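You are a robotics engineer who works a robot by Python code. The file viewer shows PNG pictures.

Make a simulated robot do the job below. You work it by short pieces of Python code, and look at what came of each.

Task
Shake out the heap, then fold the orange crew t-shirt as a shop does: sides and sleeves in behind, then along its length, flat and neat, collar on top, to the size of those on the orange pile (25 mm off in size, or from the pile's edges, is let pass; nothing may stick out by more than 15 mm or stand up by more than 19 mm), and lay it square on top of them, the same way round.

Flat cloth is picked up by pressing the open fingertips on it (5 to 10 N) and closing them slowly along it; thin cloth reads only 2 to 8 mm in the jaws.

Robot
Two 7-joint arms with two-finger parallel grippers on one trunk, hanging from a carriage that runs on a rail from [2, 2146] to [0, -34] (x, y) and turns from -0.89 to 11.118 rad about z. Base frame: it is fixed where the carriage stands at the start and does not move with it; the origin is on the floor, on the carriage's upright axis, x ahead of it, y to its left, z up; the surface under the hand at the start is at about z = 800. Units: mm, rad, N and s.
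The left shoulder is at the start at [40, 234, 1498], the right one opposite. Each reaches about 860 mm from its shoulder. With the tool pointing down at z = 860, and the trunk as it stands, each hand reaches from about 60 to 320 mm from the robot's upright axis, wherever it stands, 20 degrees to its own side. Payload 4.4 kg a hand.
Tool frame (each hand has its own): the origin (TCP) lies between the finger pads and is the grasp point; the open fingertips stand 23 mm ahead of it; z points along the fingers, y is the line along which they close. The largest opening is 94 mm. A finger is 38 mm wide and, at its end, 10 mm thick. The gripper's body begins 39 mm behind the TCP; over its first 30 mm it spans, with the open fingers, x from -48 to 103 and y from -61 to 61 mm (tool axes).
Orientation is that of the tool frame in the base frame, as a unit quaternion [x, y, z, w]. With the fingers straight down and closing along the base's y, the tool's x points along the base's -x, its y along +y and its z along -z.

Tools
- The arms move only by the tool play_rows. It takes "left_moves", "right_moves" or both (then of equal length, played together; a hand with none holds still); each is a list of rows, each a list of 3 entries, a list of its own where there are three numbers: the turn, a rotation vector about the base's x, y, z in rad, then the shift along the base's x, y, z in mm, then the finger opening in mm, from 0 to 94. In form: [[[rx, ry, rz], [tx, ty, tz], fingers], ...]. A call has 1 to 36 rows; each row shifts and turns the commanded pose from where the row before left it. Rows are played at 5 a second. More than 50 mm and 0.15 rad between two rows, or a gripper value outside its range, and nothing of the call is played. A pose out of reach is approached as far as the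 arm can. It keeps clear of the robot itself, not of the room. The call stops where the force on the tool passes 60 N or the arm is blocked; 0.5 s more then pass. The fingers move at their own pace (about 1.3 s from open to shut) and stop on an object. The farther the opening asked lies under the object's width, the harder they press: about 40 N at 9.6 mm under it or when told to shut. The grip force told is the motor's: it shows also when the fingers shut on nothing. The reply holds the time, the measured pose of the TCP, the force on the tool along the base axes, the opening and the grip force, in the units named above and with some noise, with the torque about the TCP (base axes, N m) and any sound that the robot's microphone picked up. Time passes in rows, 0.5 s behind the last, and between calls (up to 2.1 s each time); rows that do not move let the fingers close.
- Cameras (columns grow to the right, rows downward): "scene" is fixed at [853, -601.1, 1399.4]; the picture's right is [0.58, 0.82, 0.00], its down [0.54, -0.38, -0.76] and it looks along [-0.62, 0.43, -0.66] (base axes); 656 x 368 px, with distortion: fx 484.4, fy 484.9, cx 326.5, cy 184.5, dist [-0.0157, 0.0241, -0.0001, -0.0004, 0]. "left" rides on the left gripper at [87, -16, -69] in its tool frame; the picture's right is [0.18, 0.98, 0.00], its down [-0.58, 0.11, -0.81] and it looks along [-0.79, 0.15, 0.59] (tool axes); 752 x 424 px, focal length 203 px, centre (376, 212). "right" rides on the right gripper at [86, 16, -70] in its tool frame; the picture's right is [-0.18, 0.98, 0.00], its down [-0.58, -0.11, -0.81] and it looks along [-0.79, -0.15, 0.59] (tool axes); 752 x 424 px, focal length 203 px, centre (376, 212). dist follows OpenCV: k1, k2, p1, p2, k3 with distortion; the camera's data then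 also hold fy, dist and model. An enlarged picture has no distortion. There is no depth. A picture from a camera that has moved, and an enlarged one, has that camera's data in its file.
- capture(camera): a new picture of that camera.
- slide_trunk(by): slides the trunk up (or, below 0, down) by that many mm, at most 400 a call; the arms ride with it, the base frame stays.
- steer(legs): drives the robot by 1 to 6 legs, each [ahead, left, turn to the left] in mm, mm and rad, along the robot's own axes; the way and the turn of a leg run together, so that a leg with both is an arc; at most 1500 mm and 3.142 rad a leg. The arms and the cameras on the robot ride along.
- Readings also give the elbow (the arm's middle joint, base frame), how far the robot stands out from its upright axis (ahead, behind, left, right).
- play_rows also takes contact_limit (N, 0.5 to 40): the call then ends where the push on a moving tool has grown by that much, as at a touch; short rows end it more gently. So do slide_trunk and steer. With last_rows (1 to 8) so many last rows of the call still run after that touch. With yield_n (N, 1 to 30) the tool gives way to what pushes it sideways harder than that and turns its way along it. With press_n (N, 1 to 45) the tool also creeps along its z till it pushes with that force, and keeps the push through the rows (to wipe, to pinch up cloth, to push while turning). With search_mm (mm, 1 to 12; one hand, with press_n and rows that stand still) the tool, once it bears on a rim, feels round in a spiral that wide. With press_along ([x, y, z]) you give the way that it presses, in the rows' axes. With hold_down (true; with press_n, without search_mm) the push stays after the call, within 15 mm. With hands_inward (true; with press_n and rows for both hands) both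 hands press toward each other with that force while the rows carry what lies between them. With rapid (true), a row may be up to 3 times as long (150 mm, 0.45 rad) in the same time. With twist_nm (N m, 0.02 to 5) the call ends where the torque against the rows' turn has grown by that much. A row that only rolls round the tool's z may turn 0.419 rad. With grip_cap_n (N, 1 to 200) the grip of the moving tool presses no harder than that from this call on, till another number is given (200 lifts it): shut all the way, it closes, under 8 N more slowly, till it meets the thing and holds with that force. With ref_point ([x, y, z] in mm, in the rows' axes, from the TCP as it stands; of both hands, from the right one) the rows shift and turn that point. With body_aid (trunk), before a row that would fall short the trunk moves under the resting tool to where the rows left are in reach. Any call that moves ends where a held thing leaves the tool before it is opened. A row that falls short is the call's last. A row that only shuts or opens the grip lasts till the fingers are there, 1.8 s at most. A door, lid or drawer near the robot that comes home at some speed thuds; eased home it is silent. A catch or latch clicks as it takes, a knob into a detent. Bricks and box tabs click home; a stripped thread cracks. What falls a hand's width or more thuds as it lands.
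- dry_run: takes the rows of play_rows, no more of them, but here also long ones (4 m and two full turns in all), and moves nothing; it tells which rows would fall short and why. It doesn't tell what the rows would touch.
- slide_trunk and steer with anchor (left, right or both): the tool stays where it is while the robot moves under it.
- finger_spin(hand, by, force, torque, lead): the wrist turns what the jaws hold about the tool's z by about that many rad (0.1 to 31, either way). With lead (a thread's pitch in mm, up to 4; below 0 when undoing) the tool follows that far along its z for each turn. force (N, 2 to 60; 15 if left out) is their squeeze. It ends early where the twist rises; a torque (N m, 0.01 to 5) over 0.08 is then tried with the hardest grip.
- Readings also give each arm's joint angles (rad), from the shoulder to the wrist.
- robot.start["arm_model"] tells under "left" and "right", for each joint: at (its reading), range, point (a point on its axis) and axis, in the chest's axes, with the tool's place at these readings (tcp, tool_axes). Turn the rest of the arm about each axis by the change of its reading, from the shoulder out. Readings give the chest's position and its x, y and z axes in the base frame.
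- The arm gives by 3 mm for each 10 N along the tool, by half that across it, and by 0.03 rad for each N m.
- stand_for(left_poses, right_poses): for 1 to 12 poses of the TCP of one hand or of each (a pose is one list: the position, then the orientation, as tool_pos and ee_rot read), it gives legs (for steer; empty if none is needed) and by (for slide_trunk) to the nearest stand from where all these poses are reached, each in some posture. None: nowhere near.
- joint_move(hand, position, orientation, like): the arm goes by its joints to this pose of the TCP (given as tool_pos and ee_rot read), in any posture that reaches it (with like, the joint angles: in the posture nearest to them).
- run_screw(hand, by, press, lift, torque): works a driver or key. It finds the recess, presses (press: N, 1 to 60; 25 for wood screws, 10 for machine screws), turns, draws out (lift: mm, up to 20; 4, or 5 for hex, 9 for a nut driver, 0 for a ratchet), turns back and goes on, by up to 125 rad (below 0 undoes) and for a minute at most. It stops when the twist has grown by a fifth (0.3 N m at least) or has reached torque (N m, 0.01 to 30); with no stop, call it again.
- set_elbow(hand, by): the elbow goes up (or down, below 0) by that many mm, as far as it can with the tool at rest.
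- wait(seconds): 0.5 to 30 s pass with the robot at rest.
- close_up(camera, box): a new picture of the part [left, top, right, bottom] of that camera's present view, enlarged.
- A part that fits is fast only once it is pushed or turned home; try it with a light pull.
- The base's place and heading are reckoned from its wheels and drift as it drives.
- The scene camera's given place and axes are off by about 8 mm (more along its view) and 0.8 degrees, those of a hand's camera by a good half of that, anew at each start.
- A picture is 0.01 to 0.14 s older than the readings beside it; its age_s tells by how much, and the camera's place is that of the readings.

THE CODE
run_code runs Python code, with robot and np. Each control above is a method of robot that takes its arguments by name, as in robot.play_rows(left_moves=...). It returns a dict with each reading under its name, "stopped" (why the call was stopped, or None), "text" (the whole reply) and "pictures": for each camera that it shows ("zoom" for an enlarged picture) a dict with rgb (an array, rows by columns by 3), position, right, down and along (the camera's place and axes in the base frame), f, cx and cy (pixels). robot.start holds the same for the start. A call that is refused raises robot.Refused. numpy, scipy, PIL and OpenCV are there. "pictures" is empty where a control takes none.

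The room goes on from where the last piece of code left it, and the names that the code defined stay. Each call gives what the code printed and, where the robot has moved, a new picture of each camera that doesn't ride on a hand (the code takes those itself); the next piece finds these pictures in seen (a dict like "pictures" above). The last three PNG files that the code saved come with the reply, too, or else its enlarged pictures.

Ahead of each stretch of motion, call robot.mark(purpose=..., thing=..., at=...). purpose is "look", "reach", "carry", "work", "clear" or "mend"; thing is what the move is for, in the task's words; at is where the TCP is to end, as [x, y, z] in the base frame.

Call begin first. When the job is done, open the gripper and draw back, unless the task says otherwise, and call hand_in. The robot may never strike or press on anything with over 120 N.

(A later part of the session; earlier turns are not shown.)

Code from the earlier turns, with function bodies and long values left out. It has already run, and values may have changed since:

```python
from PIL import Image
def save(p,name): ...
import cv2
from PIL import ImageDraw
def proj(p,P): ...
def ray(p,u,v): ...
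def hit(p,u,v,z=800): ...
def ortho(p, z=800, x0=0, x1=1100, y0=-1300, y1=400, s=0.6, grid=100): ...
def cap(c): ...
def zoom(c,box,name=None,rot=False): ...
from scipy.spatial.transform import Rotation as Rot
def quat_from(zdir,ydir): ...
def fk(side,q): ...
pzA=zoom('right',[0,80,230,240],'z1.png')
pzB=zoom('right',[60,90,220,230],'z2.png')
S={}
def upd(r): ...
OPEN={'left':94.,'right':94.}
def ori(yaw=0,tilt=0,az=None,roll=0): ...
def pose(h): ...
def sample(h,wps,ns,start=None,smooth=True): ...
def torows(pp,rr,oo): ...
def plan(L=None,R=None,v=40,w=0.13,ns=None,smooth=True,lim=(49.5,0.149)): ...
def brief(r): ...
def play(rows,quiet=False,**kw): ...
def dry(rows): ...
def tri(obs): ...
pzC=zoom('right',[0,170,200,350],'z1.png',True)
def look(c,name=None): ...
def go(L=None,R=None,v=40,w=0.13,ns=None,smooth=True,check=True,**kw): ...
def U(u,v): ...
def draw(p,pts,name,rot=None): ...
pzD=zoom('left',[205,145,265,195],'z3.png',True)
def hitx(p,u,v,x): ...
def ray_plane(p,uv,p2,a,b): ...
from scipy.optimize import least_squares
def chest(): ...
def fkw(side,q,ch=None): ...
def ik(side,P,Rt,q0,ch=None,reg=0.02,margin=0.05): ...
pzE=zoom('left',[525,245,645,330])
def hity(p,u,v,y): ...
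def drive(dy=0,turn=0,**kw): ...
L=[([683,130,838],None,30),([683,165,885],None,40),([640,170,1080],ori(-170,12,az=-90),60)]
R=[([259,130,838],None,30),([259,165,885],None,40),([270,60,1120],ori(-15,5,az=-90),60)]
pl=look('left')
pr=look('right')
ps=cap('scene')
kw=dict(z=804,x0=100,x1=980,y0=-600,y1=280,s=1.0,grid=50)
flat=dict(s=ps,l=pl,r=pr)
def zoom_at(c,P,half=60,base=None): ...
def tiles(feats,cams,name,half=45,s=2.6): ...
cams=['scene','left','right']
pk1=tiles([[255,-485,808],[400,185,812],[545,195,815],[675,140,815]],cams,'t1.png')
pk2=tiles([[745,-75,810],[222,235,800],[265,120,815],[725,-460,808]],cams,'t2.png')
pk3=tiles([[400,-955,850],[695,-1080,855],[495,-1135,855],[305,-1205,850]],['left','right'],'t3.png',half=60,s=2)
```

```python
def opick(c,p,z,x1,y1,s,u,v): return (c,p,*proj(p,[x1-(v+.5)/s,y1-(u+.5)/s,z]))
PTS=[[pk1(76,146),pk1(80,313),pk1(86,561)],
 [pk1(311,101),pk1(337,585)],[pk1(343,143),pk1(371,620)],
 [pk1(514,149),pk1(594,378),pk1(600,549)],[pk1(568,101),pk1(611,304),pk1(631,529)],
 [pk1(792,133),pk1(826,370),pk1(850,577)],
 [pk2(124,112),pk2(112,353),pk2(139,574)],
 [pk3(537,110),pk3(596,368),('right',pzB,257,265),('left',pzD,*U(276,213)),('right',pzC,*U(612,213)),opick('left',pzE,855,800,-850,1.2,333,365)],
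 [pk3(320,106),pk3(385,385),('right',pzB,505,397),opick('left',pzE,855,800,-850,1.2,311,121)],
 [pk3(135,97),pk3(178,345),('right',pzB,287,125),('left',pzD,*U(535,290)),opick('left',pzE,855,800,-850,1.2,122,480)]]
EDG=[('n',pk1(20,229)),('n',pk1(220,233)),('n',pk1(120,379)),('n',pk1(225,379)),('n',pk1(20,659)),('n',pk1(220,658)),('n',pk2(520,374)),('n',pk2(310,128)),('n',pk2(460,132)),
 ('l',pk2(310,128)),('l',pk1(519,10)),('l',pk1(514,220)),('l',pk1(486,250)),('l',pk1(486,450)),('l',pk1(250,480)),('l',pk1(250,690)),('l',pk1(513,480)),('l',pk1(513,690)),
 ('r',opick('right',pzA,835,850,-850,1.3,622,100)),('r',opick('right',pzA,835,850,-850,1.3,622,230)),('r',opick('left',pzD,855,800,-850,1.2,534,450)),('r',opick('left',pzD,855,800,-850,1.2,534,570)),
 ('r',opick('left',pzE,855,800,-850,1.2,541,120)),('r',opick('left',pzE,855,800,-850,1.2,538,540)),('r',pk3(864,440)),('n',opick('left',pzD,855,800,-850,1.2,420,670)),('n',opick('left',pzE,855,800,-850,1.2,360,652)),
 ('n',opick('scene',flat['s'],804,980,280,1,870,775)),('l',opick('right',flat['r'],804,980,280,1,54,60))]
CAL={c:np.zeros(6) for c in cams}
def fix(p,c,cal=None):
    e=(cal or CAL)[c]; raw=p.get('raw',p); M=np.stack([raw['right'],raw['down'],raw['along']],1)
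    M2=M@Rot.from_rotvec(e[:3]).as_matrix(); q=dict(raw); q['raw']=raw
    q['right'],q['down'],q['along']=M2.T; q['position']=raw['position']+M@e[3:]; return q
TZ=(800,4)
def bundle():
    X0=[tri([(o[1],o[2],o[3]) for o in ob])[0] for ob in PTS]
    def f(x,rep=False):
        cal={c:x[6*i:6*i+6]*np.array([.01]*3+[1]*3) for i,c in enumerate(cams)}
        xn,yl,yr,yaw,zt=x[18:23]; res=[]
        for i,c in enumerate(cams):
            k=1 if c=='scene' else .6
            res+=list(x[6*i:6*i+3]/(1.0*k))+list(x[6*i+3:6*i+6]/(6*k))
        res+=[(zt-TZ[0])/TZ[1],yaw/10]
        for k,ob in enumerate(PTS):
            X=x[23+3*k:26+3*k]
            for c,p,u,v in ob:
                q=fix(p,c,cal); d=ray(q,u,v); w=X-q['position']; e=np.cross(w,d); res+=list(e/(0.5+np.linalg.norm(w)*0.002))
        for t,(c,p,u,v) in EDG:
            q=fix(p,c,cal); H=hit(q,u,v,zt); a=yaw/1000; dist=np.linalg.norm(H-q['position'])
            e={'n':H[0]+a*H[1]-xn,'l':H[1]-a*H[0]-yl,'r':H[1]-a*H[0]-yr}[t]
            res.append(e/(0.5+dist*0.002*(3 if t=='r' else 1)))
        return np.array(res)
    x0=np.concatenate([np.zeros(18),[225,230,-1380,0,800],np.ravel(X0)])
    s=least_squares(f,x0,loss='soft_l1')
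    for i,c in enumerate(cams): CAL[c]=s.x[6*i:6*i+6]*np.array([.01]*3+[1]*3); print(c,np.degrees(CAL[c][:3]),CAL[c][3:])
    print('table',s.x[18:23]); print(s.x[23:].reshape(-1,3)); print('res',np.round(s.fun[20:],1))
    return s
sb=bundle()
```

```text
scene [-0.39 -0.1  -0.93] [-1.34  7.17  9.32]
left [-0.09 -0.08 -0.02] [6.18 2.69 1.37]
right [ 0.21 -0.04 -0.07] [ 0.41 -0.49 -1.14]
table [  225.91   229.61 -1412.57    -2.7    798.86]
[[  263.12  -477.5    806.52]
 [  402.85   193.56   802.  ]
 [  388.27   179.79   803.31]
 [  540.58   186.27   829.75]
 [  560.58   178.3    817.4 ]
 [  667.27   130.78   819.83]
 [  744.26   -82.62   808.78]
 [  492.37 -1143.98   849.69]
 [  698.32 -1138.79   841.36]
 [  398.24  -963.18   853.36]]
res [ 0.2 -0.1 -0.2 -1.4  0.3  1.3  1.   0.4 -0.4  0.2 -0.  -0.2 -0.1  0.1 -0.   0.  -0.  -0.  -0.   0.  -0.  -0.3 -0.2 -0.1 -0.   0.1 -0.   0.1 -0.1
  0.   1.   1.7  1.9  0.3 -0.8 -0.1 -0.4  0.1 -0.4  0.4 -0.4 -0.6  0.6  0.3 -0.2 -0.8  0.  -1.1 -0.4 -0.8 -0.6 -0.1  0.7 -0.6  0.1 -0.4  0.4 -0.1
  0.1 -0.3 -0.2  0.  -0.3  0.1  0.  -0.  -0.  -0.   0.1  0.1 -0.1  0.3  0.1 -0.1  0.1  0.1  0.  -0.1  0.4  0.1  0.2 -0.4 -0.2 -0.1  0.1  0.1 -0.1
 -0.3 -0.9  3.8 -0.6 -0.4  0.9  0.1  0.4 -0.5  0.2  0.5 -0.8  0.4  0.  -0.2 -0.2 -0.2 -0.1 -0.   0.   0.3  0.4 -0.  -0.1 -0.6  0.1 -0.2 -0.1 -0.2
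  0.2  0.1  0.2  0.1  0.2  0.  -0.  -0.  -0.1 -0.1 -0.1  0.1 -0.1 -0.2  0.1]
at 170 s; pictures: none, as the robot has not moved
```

```python
LOG=[]
def cap(c):
    p=fix(robot.capture(camera=c)['pictures'][c],c); p['cam']=c; LOG.append(p); return p
def zoom(c,box,name=None,rot=None):
    p=fix(robot.close_up(camera=c,box=[int(b) for b in box])['pictures']['zoom'],c); p['cam']=c
    if name:
        im=Image.fromarray(p['rgb'])
        if (rot is None and c!='scene' and p['down'][2]>0) or rot: im=im.rotate(180)
        im.save(name)
    return p
def zoom_at(c,P,half=60,base=None):
    base=base or cap(c); H,W=base['rgb'].shape[:2]
    g=np.linspace(-half,half,5)
    pts=proj(base,np.array([[P[0]+a,P[1]+b,P[2]] for a in g for b in g])); pts=pts[~np.isnan(pts).any(1)]
    if len(pts)==0: return None
    l,t=np.floor(pts.min(0));r_,b=np.ceil(pts.max(0))
    l,t,r_,b=max(l,0),max(t,0),min(r_,W),min(b,H)
    if r_-l<8 or b-t<8: return None
    try: return zoom(c,[l,t,r_,b])
    except Exception as e: return None
def sharp(c,z,x0,x1,y0,y1,s=1.2,grid=50,step=200,name=None):
    base=cap(c); W=int((y1-y0)*s);H=int((x1-x0)*s)
    im=ortho(base,z,x0,x1,y0,y1,s,0); A=np.array(im)
    ys=y1-(np.arange(W)+.5)/s; xs=x1-(np.arange(H)+.5)/s
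    for xa in np.arange(x0,x1,step):
        for ya in np.arange(y0,y1,step):
            p=zoom_at(c,[xa+step/2,ya+step/2,z],step/2+8,base)
            if p is None: continue
            B=np.array(ortho(p,z,x0,x1,y0,y1,s,0))
            m=((xs>=xa)&(xs<xa+step))[:,None]&((ys>=ya)&(ys<ya+step))[None,:]&(B.sum(2)>0)
            m=m&(cv2.erode((B.sum(2)>0).astype(np.uint8),np.ones((5,5)))>0)
            A[m]=B[m]
    im=Image.fromarray(A)
    if grid:
        d=ImageDraw.Draw(im,'RGBA')
        for x in range(int(np.ceil(x0/grid))*grid,int(x1)+1,grid):
            d.line([(0,(x1-x)*s),(W,(x1-x)*s)],fill=(0,255,255,60)); d.text((2,(x1-x)*s),str(x),fill=(0,255,255))
        for y in range(int(np.ceil(y0/grid))*grid,int(y1)+1,grid):
            d.line([((y1-y)*s,0),((y1-y)*s,H)],fill=(0,255,255,60)); d.text(((y1-y)*s+2,2),str(y),fill=(0,255,255))
    if name: im.save(name)
    return im
for c in cams: sharp(c,807,150,900,-550,250,s=1.15,name='o'+c+'.png')
```

```text
at 170 s; pictures: oscene.png, oleft.png, oright.png
```

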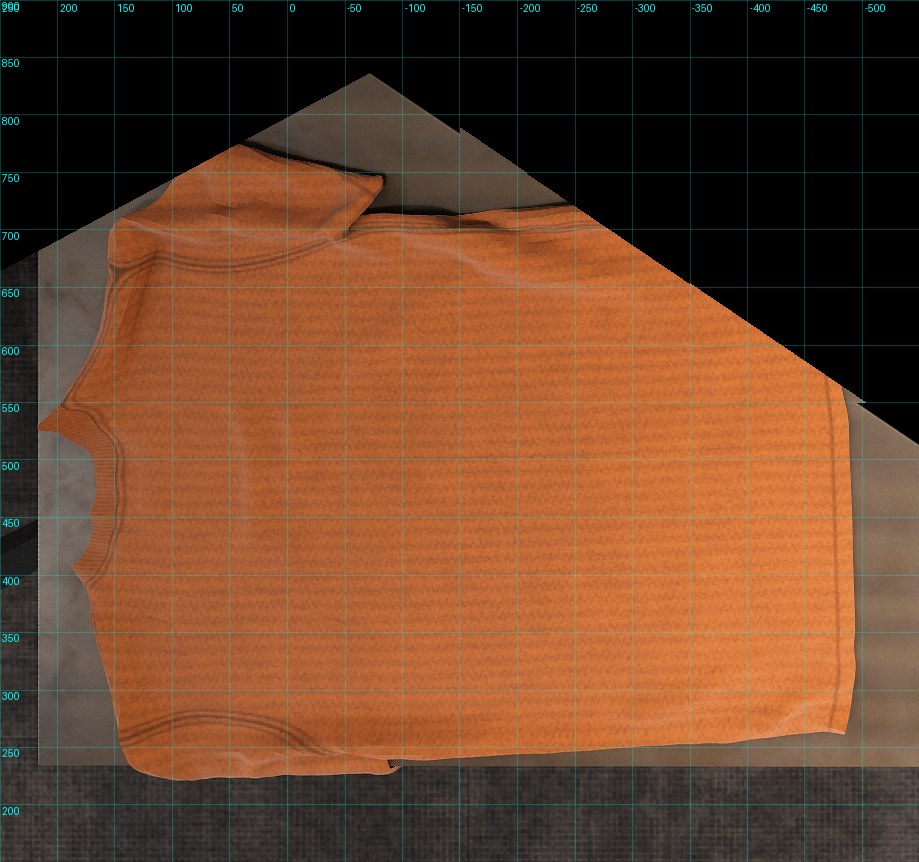

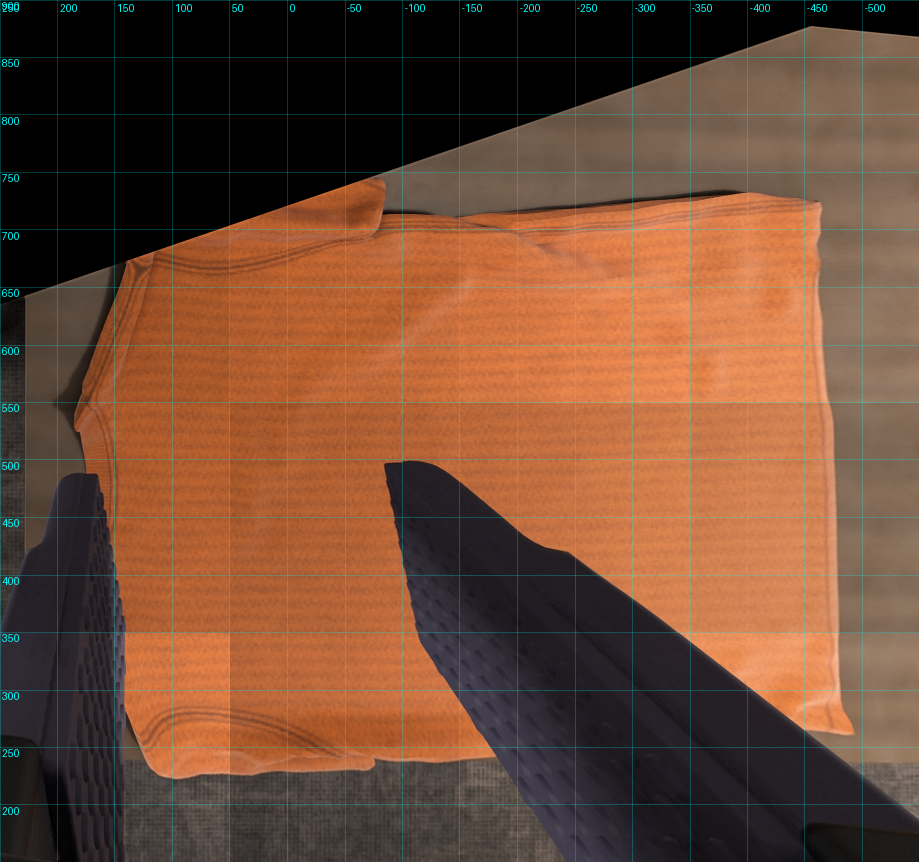

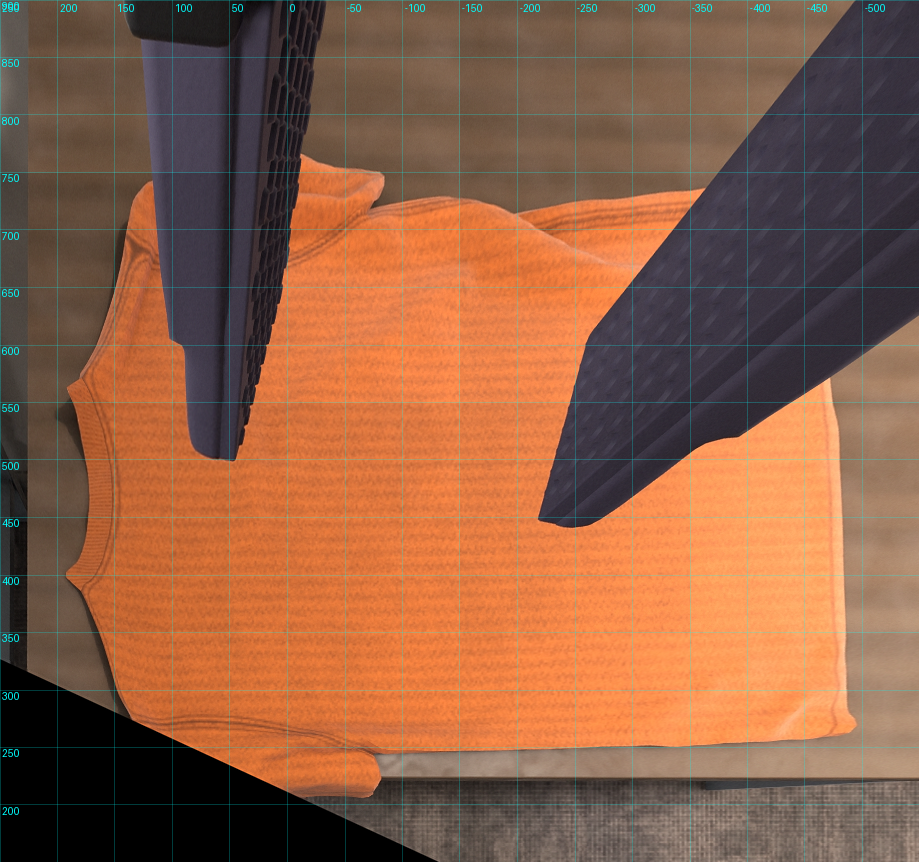

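```python
robot.mark(purpose='reach',thing='orange crew t-shirt (far sleeve)',at=[775,35,823])
h=S['robot x, y, heading'][2]
r=drive(-300)
r=upd(robot.slide_trunk(by=-130)); brief(r)
r=go(L=[([770,60,945],ori(-106,0),44)],R=[([400,-480,1000],ori(20,0),44)])
pl=look('left')
sharp('left',808,620,900,-150,200,s=2.4,step=175,name='oleft.png')
```

```text
L [639.8, -120.9, 1079.7] z[-0.0, -0.2, -0.98] y[0.18, -0.96, 0.2] F[0.8, -1.0, 0.9] op 60.5 g 0.2 el [557.0, 218.0, 1318.0] q [1.74, 1.26, -1.97, 1.83, 1.6, -1.12, -1.57]
R [269.5, -230.5, 1119.6] z[-0.0, -0.09, -1.0] y[0.26, 0.96, -0.08] F[-4.8, -1.8, 0.9] op 60.2 g 0.1 el [99.0, -495.0, 1263.0] q [1.45, 0.08, -1.55, 2.05, 1.43, -1.72, 1.37]
t 172.7 base [1.3, -29.3, -0.848] chest 1306.9 stopped None []
L [639.7, -121.9, 950.7] z[0.0, -0.2, -0.98] y[0.18, -0.96, 0.2] F[-1.8, -1.5, 3.2] op 60.5 g 0.1 el [557.0, 218.0, 1188.0] q [1.74, 1.26, -1.97, 1.83, 1.6, -1.12, -1.57]
R [269.8, -231.5, 990.6] z[0.0, -0.09, -1.0] y[0.26, 0.96, -0.08] F[-2.1, 1.8, 0.1] op 60.2 g 0.0 el [99.0, -495.0, 1134.0] q [1.46, 0.08, -1.55, 2.05, 1.44, -1.71, 1.37]
t 174.8 base [1.3, -29.6, -0.848] chest 1176.2 stopped None []
dry 9 rows: every row is in reach
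L [770.7, 60.2, 944.8] z[-0.0, -0.01, -1.0] y[0.96, -0.27, -0.0] F[0.8, -0.4, 1.7] op 45.5 g 0.1 el [532.0, 273.0, 1176.0] q [1.69, 1.43, -1.92, 1.41, 1.63, -1.35, -1.02]
R [400.3, -480.0, 999.0] z[0.0, -0.0, -1.0] y[-0.34, 0.94, -0.0] F[-3.9, -1.3, -0.4] op 43.0 g 0.1 el [75.0, -517.0, 1153.0] q [1.5, 0.16, -1.5, 1.23, 1.48, -1.6, -0.14]
t 177.3 base [1.3, -29.6, -0.848] chest 1176.6 stopped None ["left joints allow a turn about the tool's z of: [1.92, -4.014]", "right joints allow a turn about the tool's z of: [3.142, -2.793]"]
at 177 s; pictures: scene, left.png, oleft.png
```

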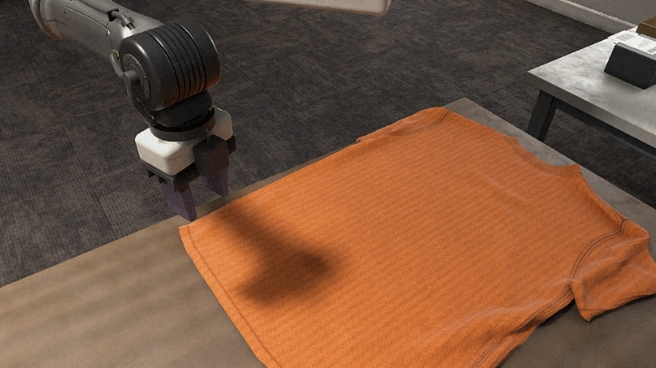

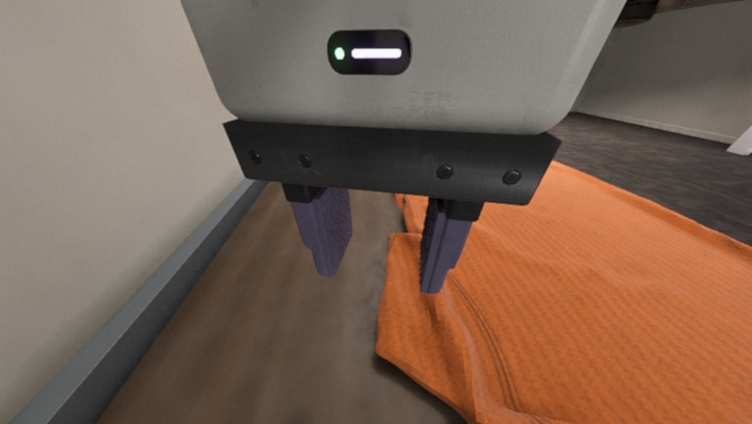

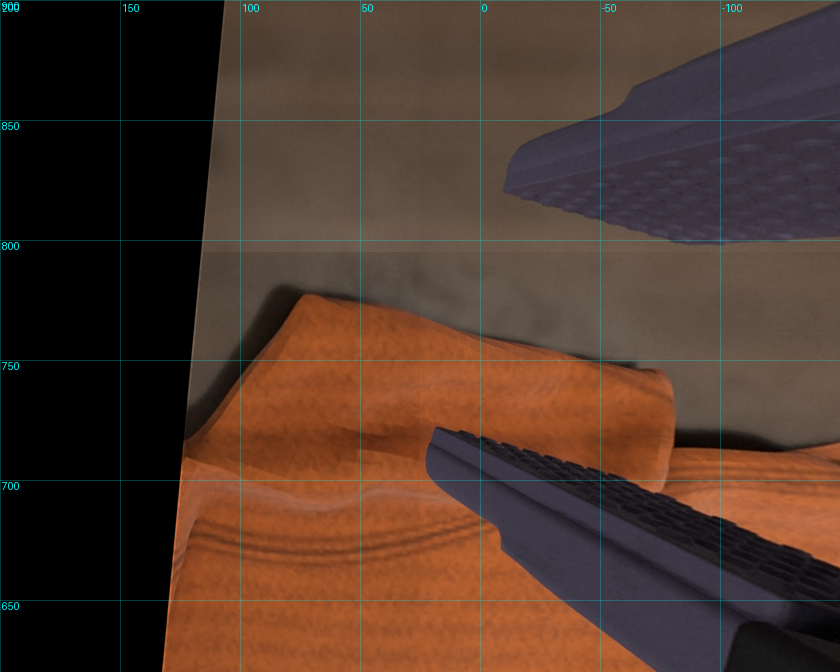

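```python
z1=zoom('scene',[540,200,656,330],'z1.png'); z2=zoom('left',[240,0,420,210],'z2.png')
z3=zoom('right',[230,60,520,260],'z3.png')
```

```text
at 177 s; pictures: z1.png, z2.png, z3.png
```

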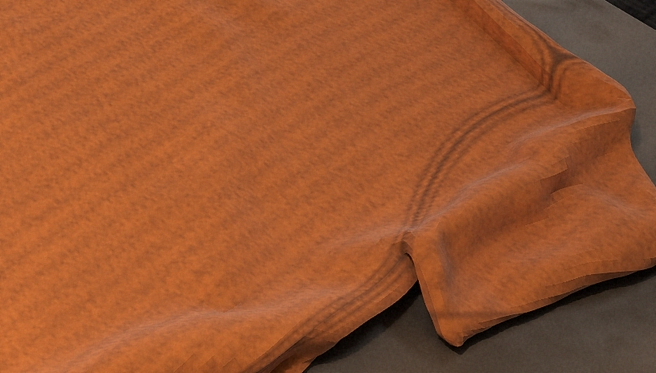

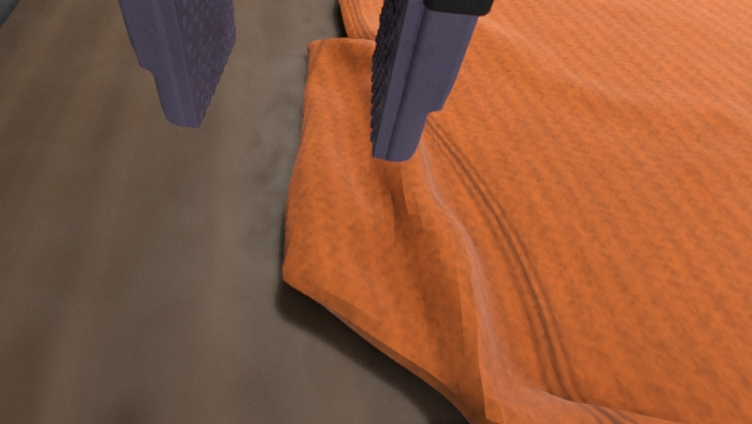

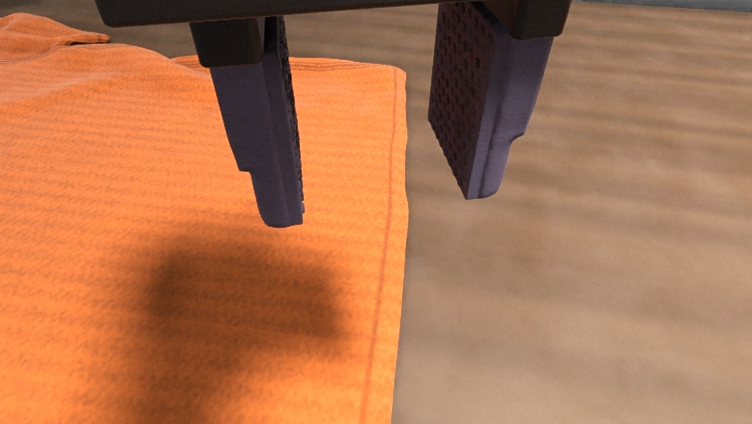

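```python
r=go(L=[([757,36,870],ori(-102,0),56),([756,34,830],None,56)],v=[30,20])
def pinch(hands,n=8,press=7,pre=3,**kw):
    rows={h:[[[0,0,0],[0,0,0],OPEN[h]]]*pre+[[[0,0,0],[0,0,0],float(o)] for o in np.linspace(OPEN[h],0,n+1)[1:]]+[[[0,0,0],[0,0,0],0]]*2 for h in hands}
    return play(rows,press_n=press,**kw)
r=pinch(['left'])
z2=zoom('left',[240,60,520,260],'z2.png')
```

```text
dry 6 rows: every row is in reach
L [755.4, 34.0, 829.0] z[-0.0, 0.0, -1.0] y[0.98, -0.21, -0.0] F[1.3, -0.7, 3.6] op 56.3 g 0.1 el [552.0, 230.0, 1154.0] q [1.5, 1.29, -2.05, 1.35, 1.68, -1.04, -0.91]
R [399.8, -479.9, 998.7] z[0.0, -0.0, -1.0] y[-0.34, 0.94, -0.0] F[-4.7, -2.2, -1.0] op 43.0 g 0.1 el [75.0, -517.0, 1151.0] q [1.49, 0.16, -1.49, 1.23, 1.48, -1.61, -0.14]
t 178.9 base [1.3, -29.6, -0.848] chest 1177.6 stopped None ["left joints allow a turn about the tool's z of: [2.094, -3.84]"]
L [756.4, 34.2, 827.5] z[0.01, 0.0, -1.0] y[0.98, -0.21, 0.01] F[-0.5, -0.8, 6.7] op 8.4 g 5.6 el [552.0, 230.0, 1154.0] q [1.5, 1.29, -2.05, 1.35, 1.67, -1.03, -0.9]
R [400.3, -479.8, 998.8] z[0.0, -0.0, -1.0] y[-0.34, 0.94, -0.0] F[-4.6, -2.1, -0.9] op 43.0 g 0.0 el [75.0, -517.0, 1151.0] q [1.49, 0.16, -1.49, 1.23, 1.48, -1.61, -0.14]
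t 187.6 base [1.3, -29.6, -0.848] chest 1177.6 stopped None ["left joints allow a turn about the tool's z of: [2.094, -3.84]"]
at 188 s; pictures: scene, z2.png
```

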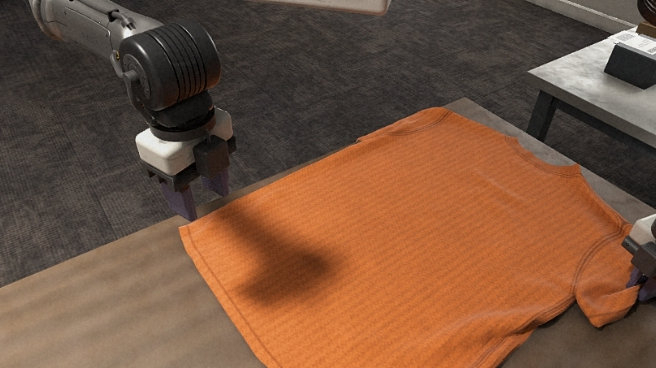

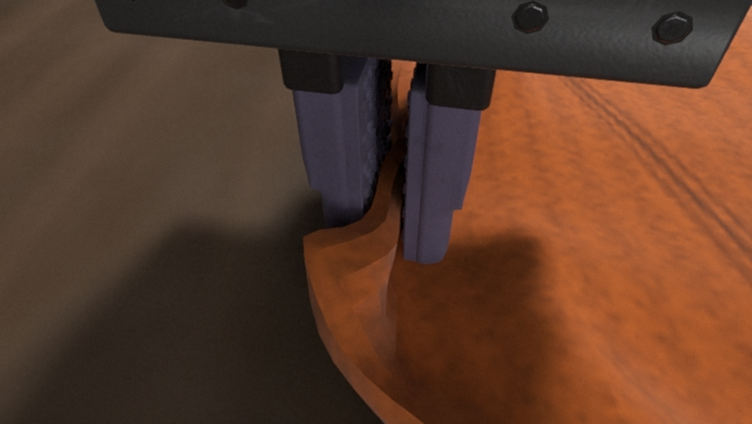

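```python
r=go(L=[(None,None,0)],ns=[2],check=False)
if r['left_grasp_force']>25:
    robot.mark(purpose='work',thing='orange crew t-shirt (smooth it out)',at=[830,42,850])
    r=go(L=[([770,36,848],ori(-100,3,az=0)),([830,42,850],ori(-98,12,az=0))],v=[12,14])
    sharp('scene',807,150,900,-550,250,s=1.15,name='oscene.png')
    pl=look('left')
```

```text
L [756.4, 34.2, 827.5] z[0.01, 0.0, -1.0] y[0.98, -0.21, 0.01] F[-0.5, -0.6, 6.7] op 8.4 g 5.6 el [552.0, 230.0, 1154.0] q [1.5, 1.29, -2.05, 1.35, 1.67, -1.03, -0.9]
R [400.3, -479.8, 998.8] z[0.0, -0.0, -1.0] y[-0.34, 0.94, -0.0] F[-4.6, -2.1, -1.0] op 43.0 g 0.1 el [75.0, -517.0, 1151.0] q [1.49, 0.16, -1.49, 1.23, 1.48, -1.61, -0.14]
t 188.1 base [1.3, -29.6, -0.848] chest 1177.6 stopped None ["left joints allow a turn about the tool's z of: [2.094, -3.84]"]
at 188 s; pictures: scene
```

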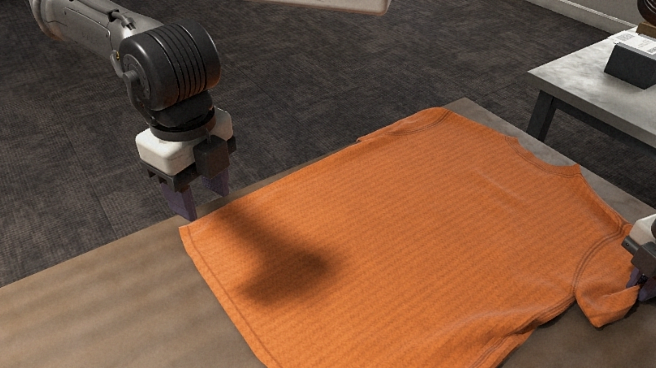

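```python
r=play({'left':[[[0,0,0],[0,0,0],14],[[0,0,0],[0,0,0],0],[[0,0,0],[0,0,0],0]]})
z2=zoom('left',[240,60,520,260],'z2.png')
```

```text
L [757.0, 34.1, 829.1] z[0.01, 0.01, -1.0] y[0.98, -0.21, 0.01] F[0.0, -0.5, 3.2] op 5.9 g 6.4 el [552.0, 230.0, 1154.0] q [1.5, 1.29, -2.04, 1.35, 1.67, -1.03, -0.9]
R [399.9, -479.9, 998.7] z[0.0, -0.0, -1.0] y[-0.34, 0.94, -0.0] F[-4.7, -2.2, -0.9] op 43.0 g 0.2 el [75.0, -517.0, 1151.0] q [1.49, 0.16, -1.49, 1.23, 1.48, -1.61, -0.14]
t 199.4 base [1.3, -29.6, -0.848] chest 1177.6 stopped None ["left joints allow a turn about the tool's z of: [2.094, -3.84]"]
at 199 s; pictures: scene, z2.png
```

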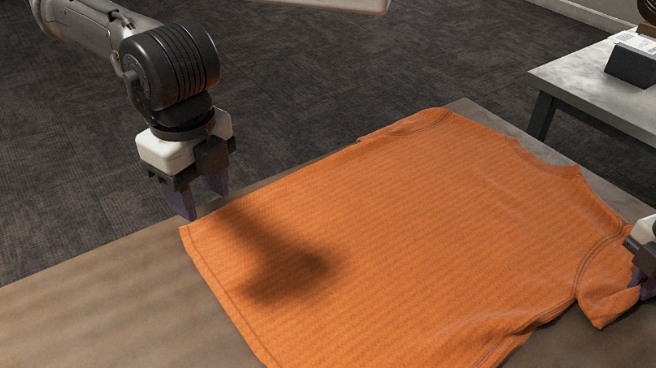

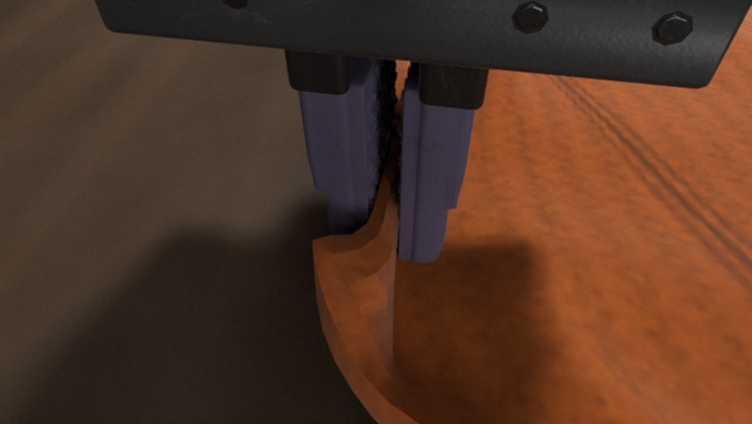

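```python
r=play({'left':[[[0,0,0],[0,0,0],0],[[0,0,0],[0,0,0],0]]},grip_cap_n=45)
```

```text
L [757.1, 34.1, 829.1] z[0.01, 0.01, -1.0] y[0.98, -0.21, 0.01] F[0.1, -0.5, 3.1] op 5.9 g 6.0 el [552.0, 230.0, 1154.0] q [1.5, 1.29, -2.04, 1.35, 1.67, -1.03, -0.9]
R [399.9, -479.9, 998.7] z[0.0, -0.0, -1.0] y[-0.34, 0.94, -0.0] F[-4.7, -2.2, -0.8] op 43.0 g 0.1 el [75.0, -517.0, 1151.0] q [1.49, 0.16, -1.49, 1.23, 1.48, -1.61, -0.14]
t 199.9 base [1.3, -29.6, -0.848] chest 1177.6 stopped None ["left joints allow a turn about the tool's z of: [2.094, -3.84]"]
at 200 s; pictures: scene
```

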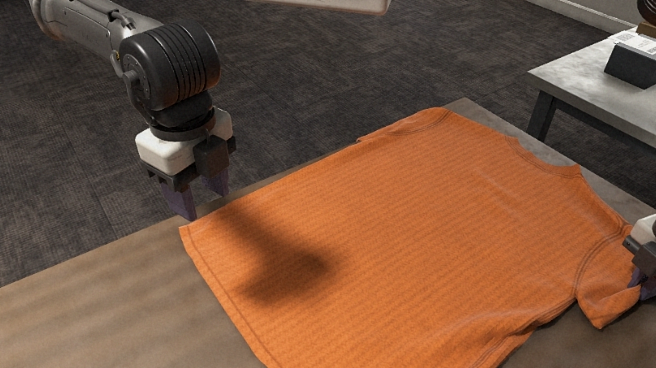

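```python
robot.mark(purpose='work',thing='orange crew t-shirt (smooth it out)',at=[830,42,850])
r=go(L=[([770,36,848],ori(-100,3,az=0)),([830,42,850],ori(-98,12,az=0))],v=[12,14],grip_cap_n=200)
sharp('scene',807,150,900,-550,250,s=1.15,name='oscene.png')
pl=look('left')
```

```text
dry 7 rows: every row is in reach
L [828.7, 41.4, 846.2] z[0.2, 0.0, -0.98] y[0.97, -0.14, 0.2] F[-1.5, -0.5, 2.6] op 3.8 g 39.2 el [558.0, 212.0, 1151.0] q [1.48, 1.24, -2.0, 1.16, 1.59, -0.94, -0.89]
R [399.9, -480.1, 998.8] z[0.0, -0.0, -1.0] y[-0.34, 0.94, -0.0] F[-4.4, -1.9, -0.5] op 43.0 g 0.1 el [75.0, -517.0, 1151.0] q [1.49, 0.16, -1.49, 1.23, 1.48, -1.61, -0.14]
t 201.7 base [1.3, -29.6, -0.848] chest 1177.6 stopped None ["left joints allow a turn about the tool's z of: [2.094, -3.84]"]
at 202 s; pictures: scene, oscene.png, left.png
```

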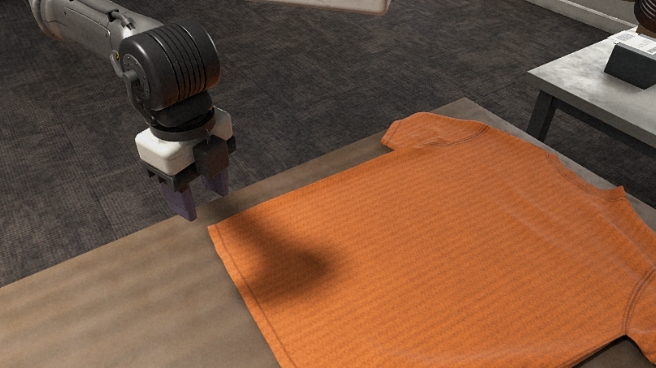

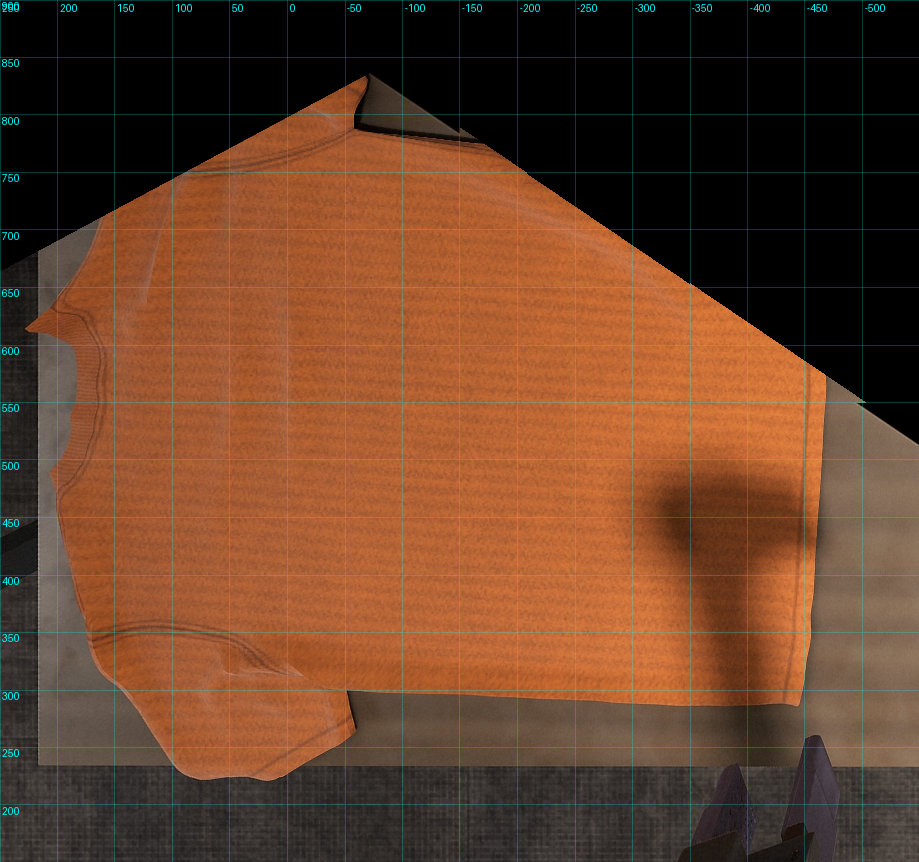

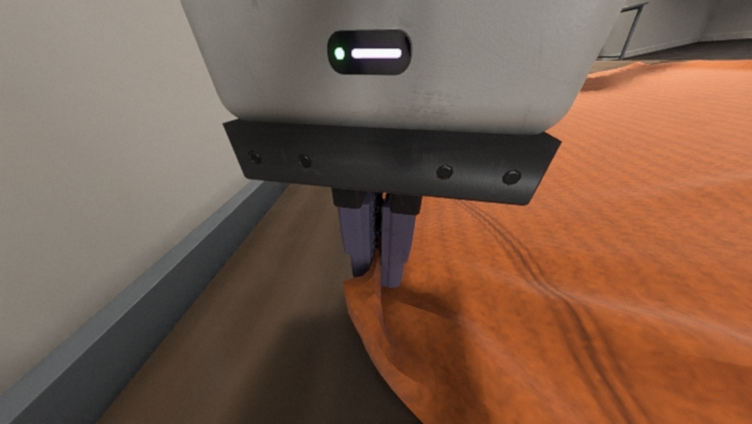

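```python
r=go(L=[([866,40,848],ori(-98,20,az=0))],v=12)
sharp('scene',807,150,900,-550,250,s=1.15,name='oscene.png')
sharp('right',807,150,900,-550,250,s=1.15,name='oright.png')
```

```text
dry 4 rows: every row is in reach
L [865.3, 40.5, 847.9] z[0.34, -0.0, -0.94] y[0.93, -0.14, 0.34] F[-2.7, -1.2, 0.0] op 3.8 g 39.7 el [562.0, 197.0, 1145.0] q [1.45, 1.2, -1.99, 1.07, 1.52, -0.83, -0.88]
R [399.8, -479.9, 998.7] z[0.0, -0.0, -1.0] y[-0.34, 0.94, -0.0] F[-4.4, -1.8, -0.8] op 43.0 g 0.0 el [75.0, -517.0, 1151.0] q [1.49, 0.16, -1.49, 1.23, 1.48, -1.61, -0.14]
t 203.3 base [1.3, -29.6, -0.848] chest 1177.6 stopped None ["left joints allow a turn about the tool's z of: [2.094, -3.84]"]
at 203 s; pictures: scene, oscene.png, oright.png
```

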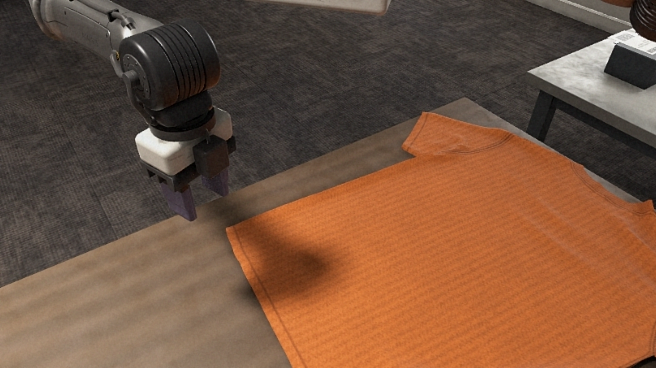

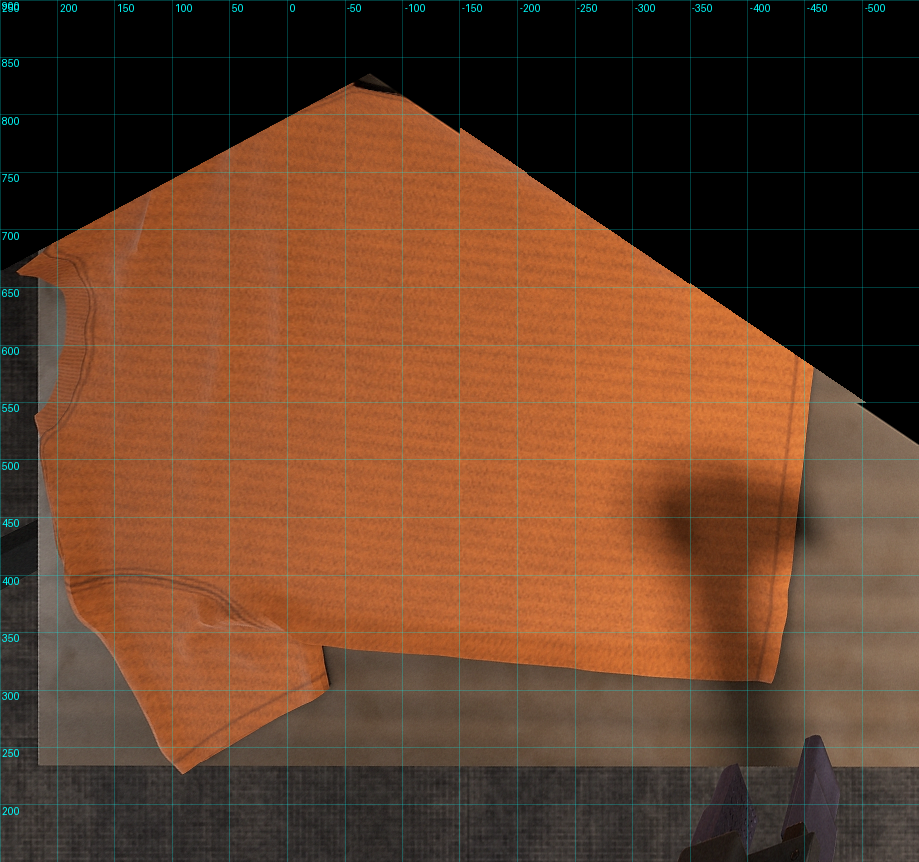

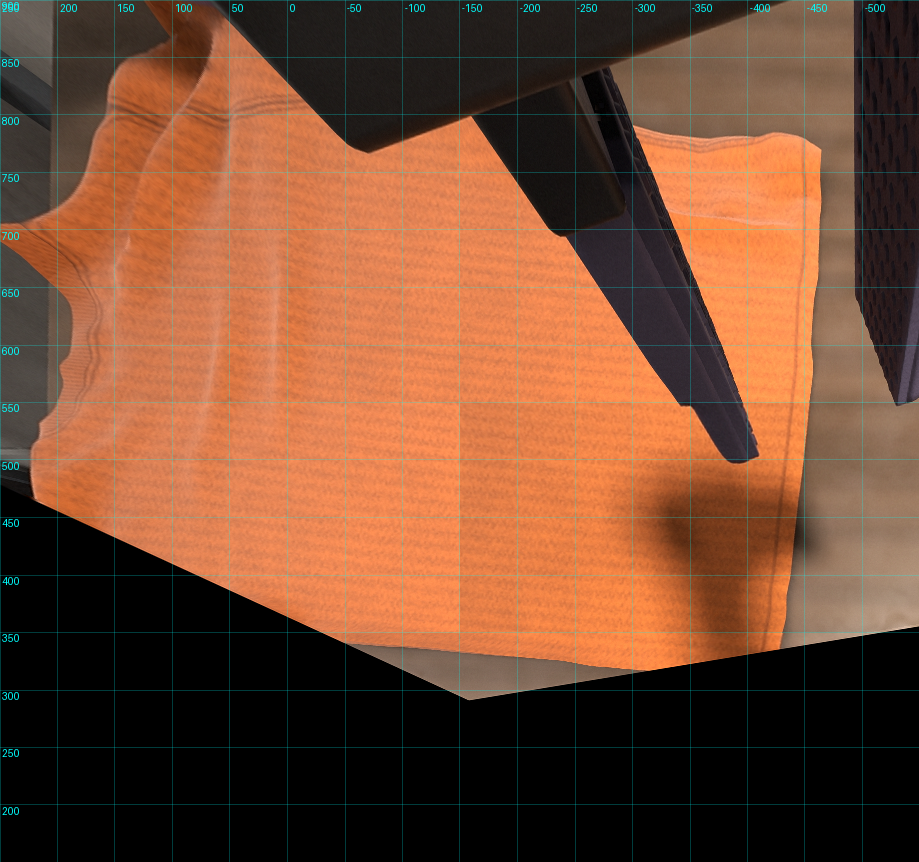

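```python
robot.mark(purpose='work',thing='orange crew t-shirt (fold the far side in)',at=[587,69,850])
L=[([835,44,915],ori(-97,18,az=0)),([760,52,965],ori(-96,20,az=0)),([675,60,955],ori(-96,28,az=-5))]
R=[([430,-478,995],ori(40,0),50),([465,-474,990],ori(60,0),54),([500,-470,985],ori(84,0),56)]
r=go(L,R,v=25)
r=drive(turn=1.30,anchor='both')
robot.mark(purpose='reach',thing='orange crew t-shirt (far hem corner)',at=[755,-435,825])
r=go(R=[([740,-440,930],ori(84,0),56)])
pr=look('right')
sharp('right',805,600,900,-520,-150,s=2.2,step=185,name='oright.png')
```

```text
dry 11 rows: every row is in reach
L [675.6, 60.1, 954.8] z[0.47, -0.04, -0.88] y[0.88, -0.09, 0.47] F[-0.9, -0.9, 2.3] op 3.8 g 39.9 el [468.0, 359.0, 1163.0] q [1.71, 1.72, -1.94, 2.1, 0.96, -1.21, -0.3]
R [500.7, -470.3, 985.6] z[0.0, 0.0, -1.0] y[-0.99, 0.1, 0.0] F[-3.5, -0.2, -1.8] op 57.0 g 0.1 el [184.0, -389.0, 1157.0] q [1.5, -0.29, -1.48, 0.4, 1.45, -1.56, -1.63]
t 206.2 base [1.3, -29.6, -0.848] chest 1177.5 stopped None ["left joints allow a turn about the tool's z of: [2.618, -3.316]", "right joints allow a turn about the tool's z of: [4.538, -1.396]"]
L [675.3, 60.9, 954.8] z[0.47, -0.04, -0.88] y[0.88, -0.09, 0.47] F[0.6, -1.4, 2.7] op 3.8 g 39.6 el [308.0, 210.0, 1144.0] q [1.49, -0.34, -1.74, 0.66, 1.38, -0.99, -1.02]
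R [500.7, -469.8, 984.8] z[0.0, -0.0, -1.0] y[-1.0, 0.1, -0.0] F[0.5, -4.2, 1.3] op 57.0 g 0.1 el [202.0, -594.0, 1199.0] q [1.37, 1.94, -1.53, 1.98, 1.58, -1.41, -0.98]
t 217.1 base [0.6, -31.6, 0.448] chest 1176.8 stopped None []
dry 7 rows: every row is in reach
L [675.4, 60.8, 955.0] z[0.47, -0.04, -0.88] y[0.88, -0.09, 0.47] F[1.1, -2.7, 2.1] op 3.8 g 39.9 el [308.0, 210.0, 1143.0] q [1.49, -0.34, -1.74, 0.67, 1.38, -0.99, -1.02]
R [739.9, -439.0, 930.1] z[-0.0, 0.0, -1.0] y[-0.99, 0.11, 0.0] F[-1.4, -4.5, 0.8] op 57.0 g 0.2 el [419.0, -472.0, 1146.0] q [1.37, 1.25, -1.54, 1.0, 1.61, -1.4, -1.26]
t 219.2 base [0.6, -31.6, 0.448] chest 1174.9 stopped None ["right joints allow a turn about the tool's z of: [4.189, -1.745]"]
at 220 s; pictures: scene, right.png, oright.png
```

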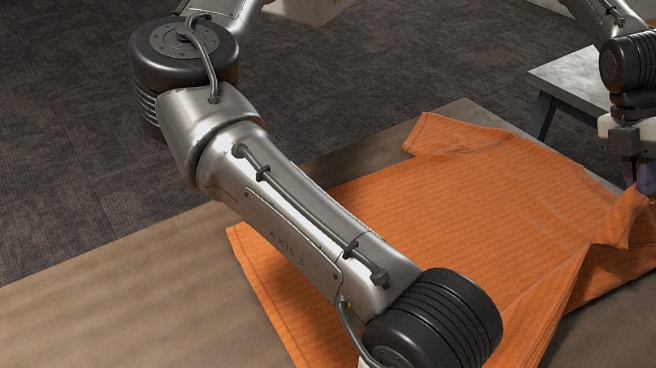

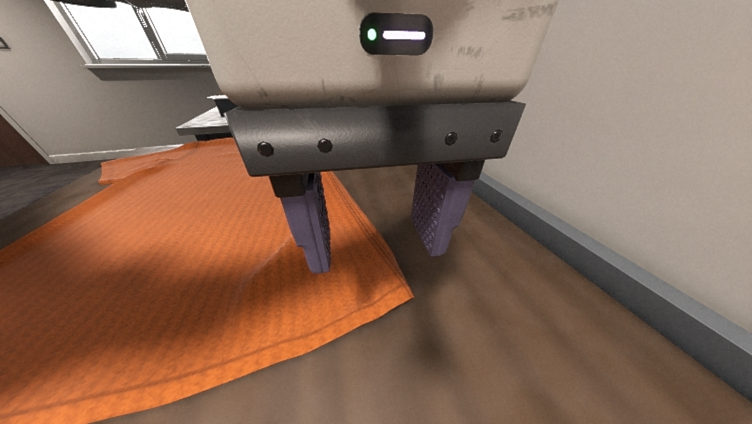

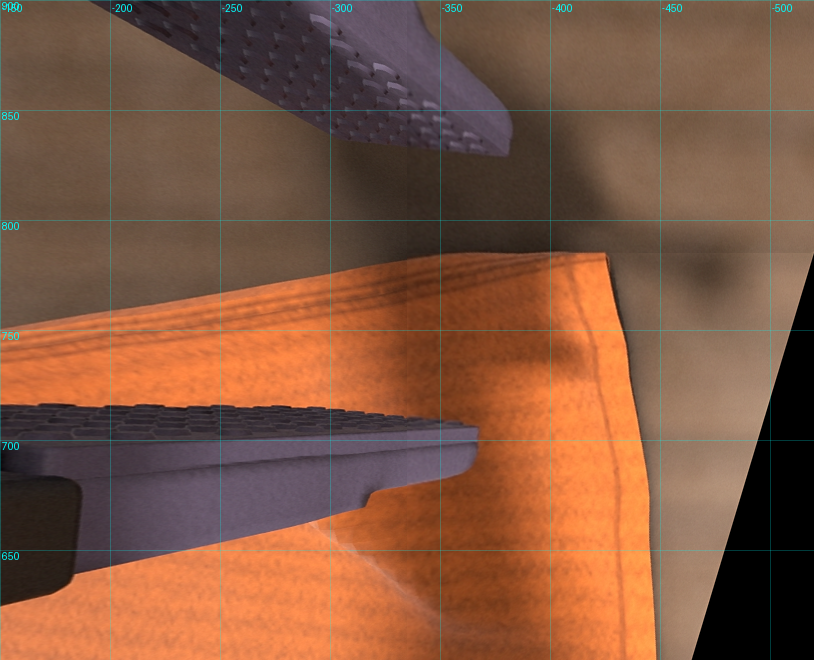

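```python
def pinch(hands,press=7,pre=3,step=9,**kw):
    o0=max(OPEN[h] for h in hands); n=int(np.ceil((o0-15)/step))
    rows={h:[[[0,0,0],[0,0,0],OPEN[h]]]*pre+[[[0,0,0],[0,0,0],float(o)] for o in np.linspace(OPEN[h],15,n+1)[1:]]+[[[0,0,0],[0,0,0],0]]*3 for h in hands}
    return play(rows,press_n=press,**kw)
r=go(R=[([772,-402,865],ori(90,0),52),([773,-399,828],None,52)],v=[28,20])
r=pinch(['right'])
z2=zoom('right',[240,60,520,260],'z2.png')
sharp('scene',807,150,900,-550,250,s=1.15,name='oscene.png')
```

```text
dry 5 rows: every row is in reach
L [675.3, 60.4, 954.7] z[0.47, -0.04, -0.88] y[0.88, -0.09, 0.47] F[1.1, -1.2, 2.6] op 3.8 g 40.0 el [308.0, 210.0, 1143.0] q [1.49, -0.34, -1.74, 0.67, 1.38, -0.99, -1.02]
R [772.9, -399.9, 828.1] z[0.0, -0.0, -1.0] y[-1.0, -0.0, -0.0] F[-1.6, -1.0, -0.7] op 53.2 g 0.1 el [461.0, -397.0, 1090.0] q [1.19, 0.99, -1.5, 0.65, 1.65, -1.25, -1.48]
t 221.7 base [0.6, -31.6, 0.448] chest 1174.8 stopped None ["right joints allow a turn about the tool's z of: [4.363, -1.396]"]
L [675.7, 60.3, 954.9] z[0.47, -0.04, -0.88] y[0.88, -0.09, 0.47] F[0.9, -0.8, 3.0] op 3.8 g 40.0 el [308.0, 210.0, 1143.0] q [1.49, -0.34, -1.74, 0.67, 1.38, -0.99, -1.02]
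R [773.2, -400.7, 825.5] z[-0.0, -0.0, -1.0] y[-1.0, -0.0, 0.0] F[-3.5, -1.6, 6.8] op 5.9 g 4.1 el [462.0, -394.0, 1088.0] q [1.18, 0.98, -1.5, 0.63, 1.65, -1.25, -1.49]
t 230.2 base [0.6, -31.6, 0.448] chest 1174.8 stopped None ["right joints allow a turn about the tool's z of: [4.363, -1.396]"]
at 230 s; pictures: scene, z2.png, oscene.png
```

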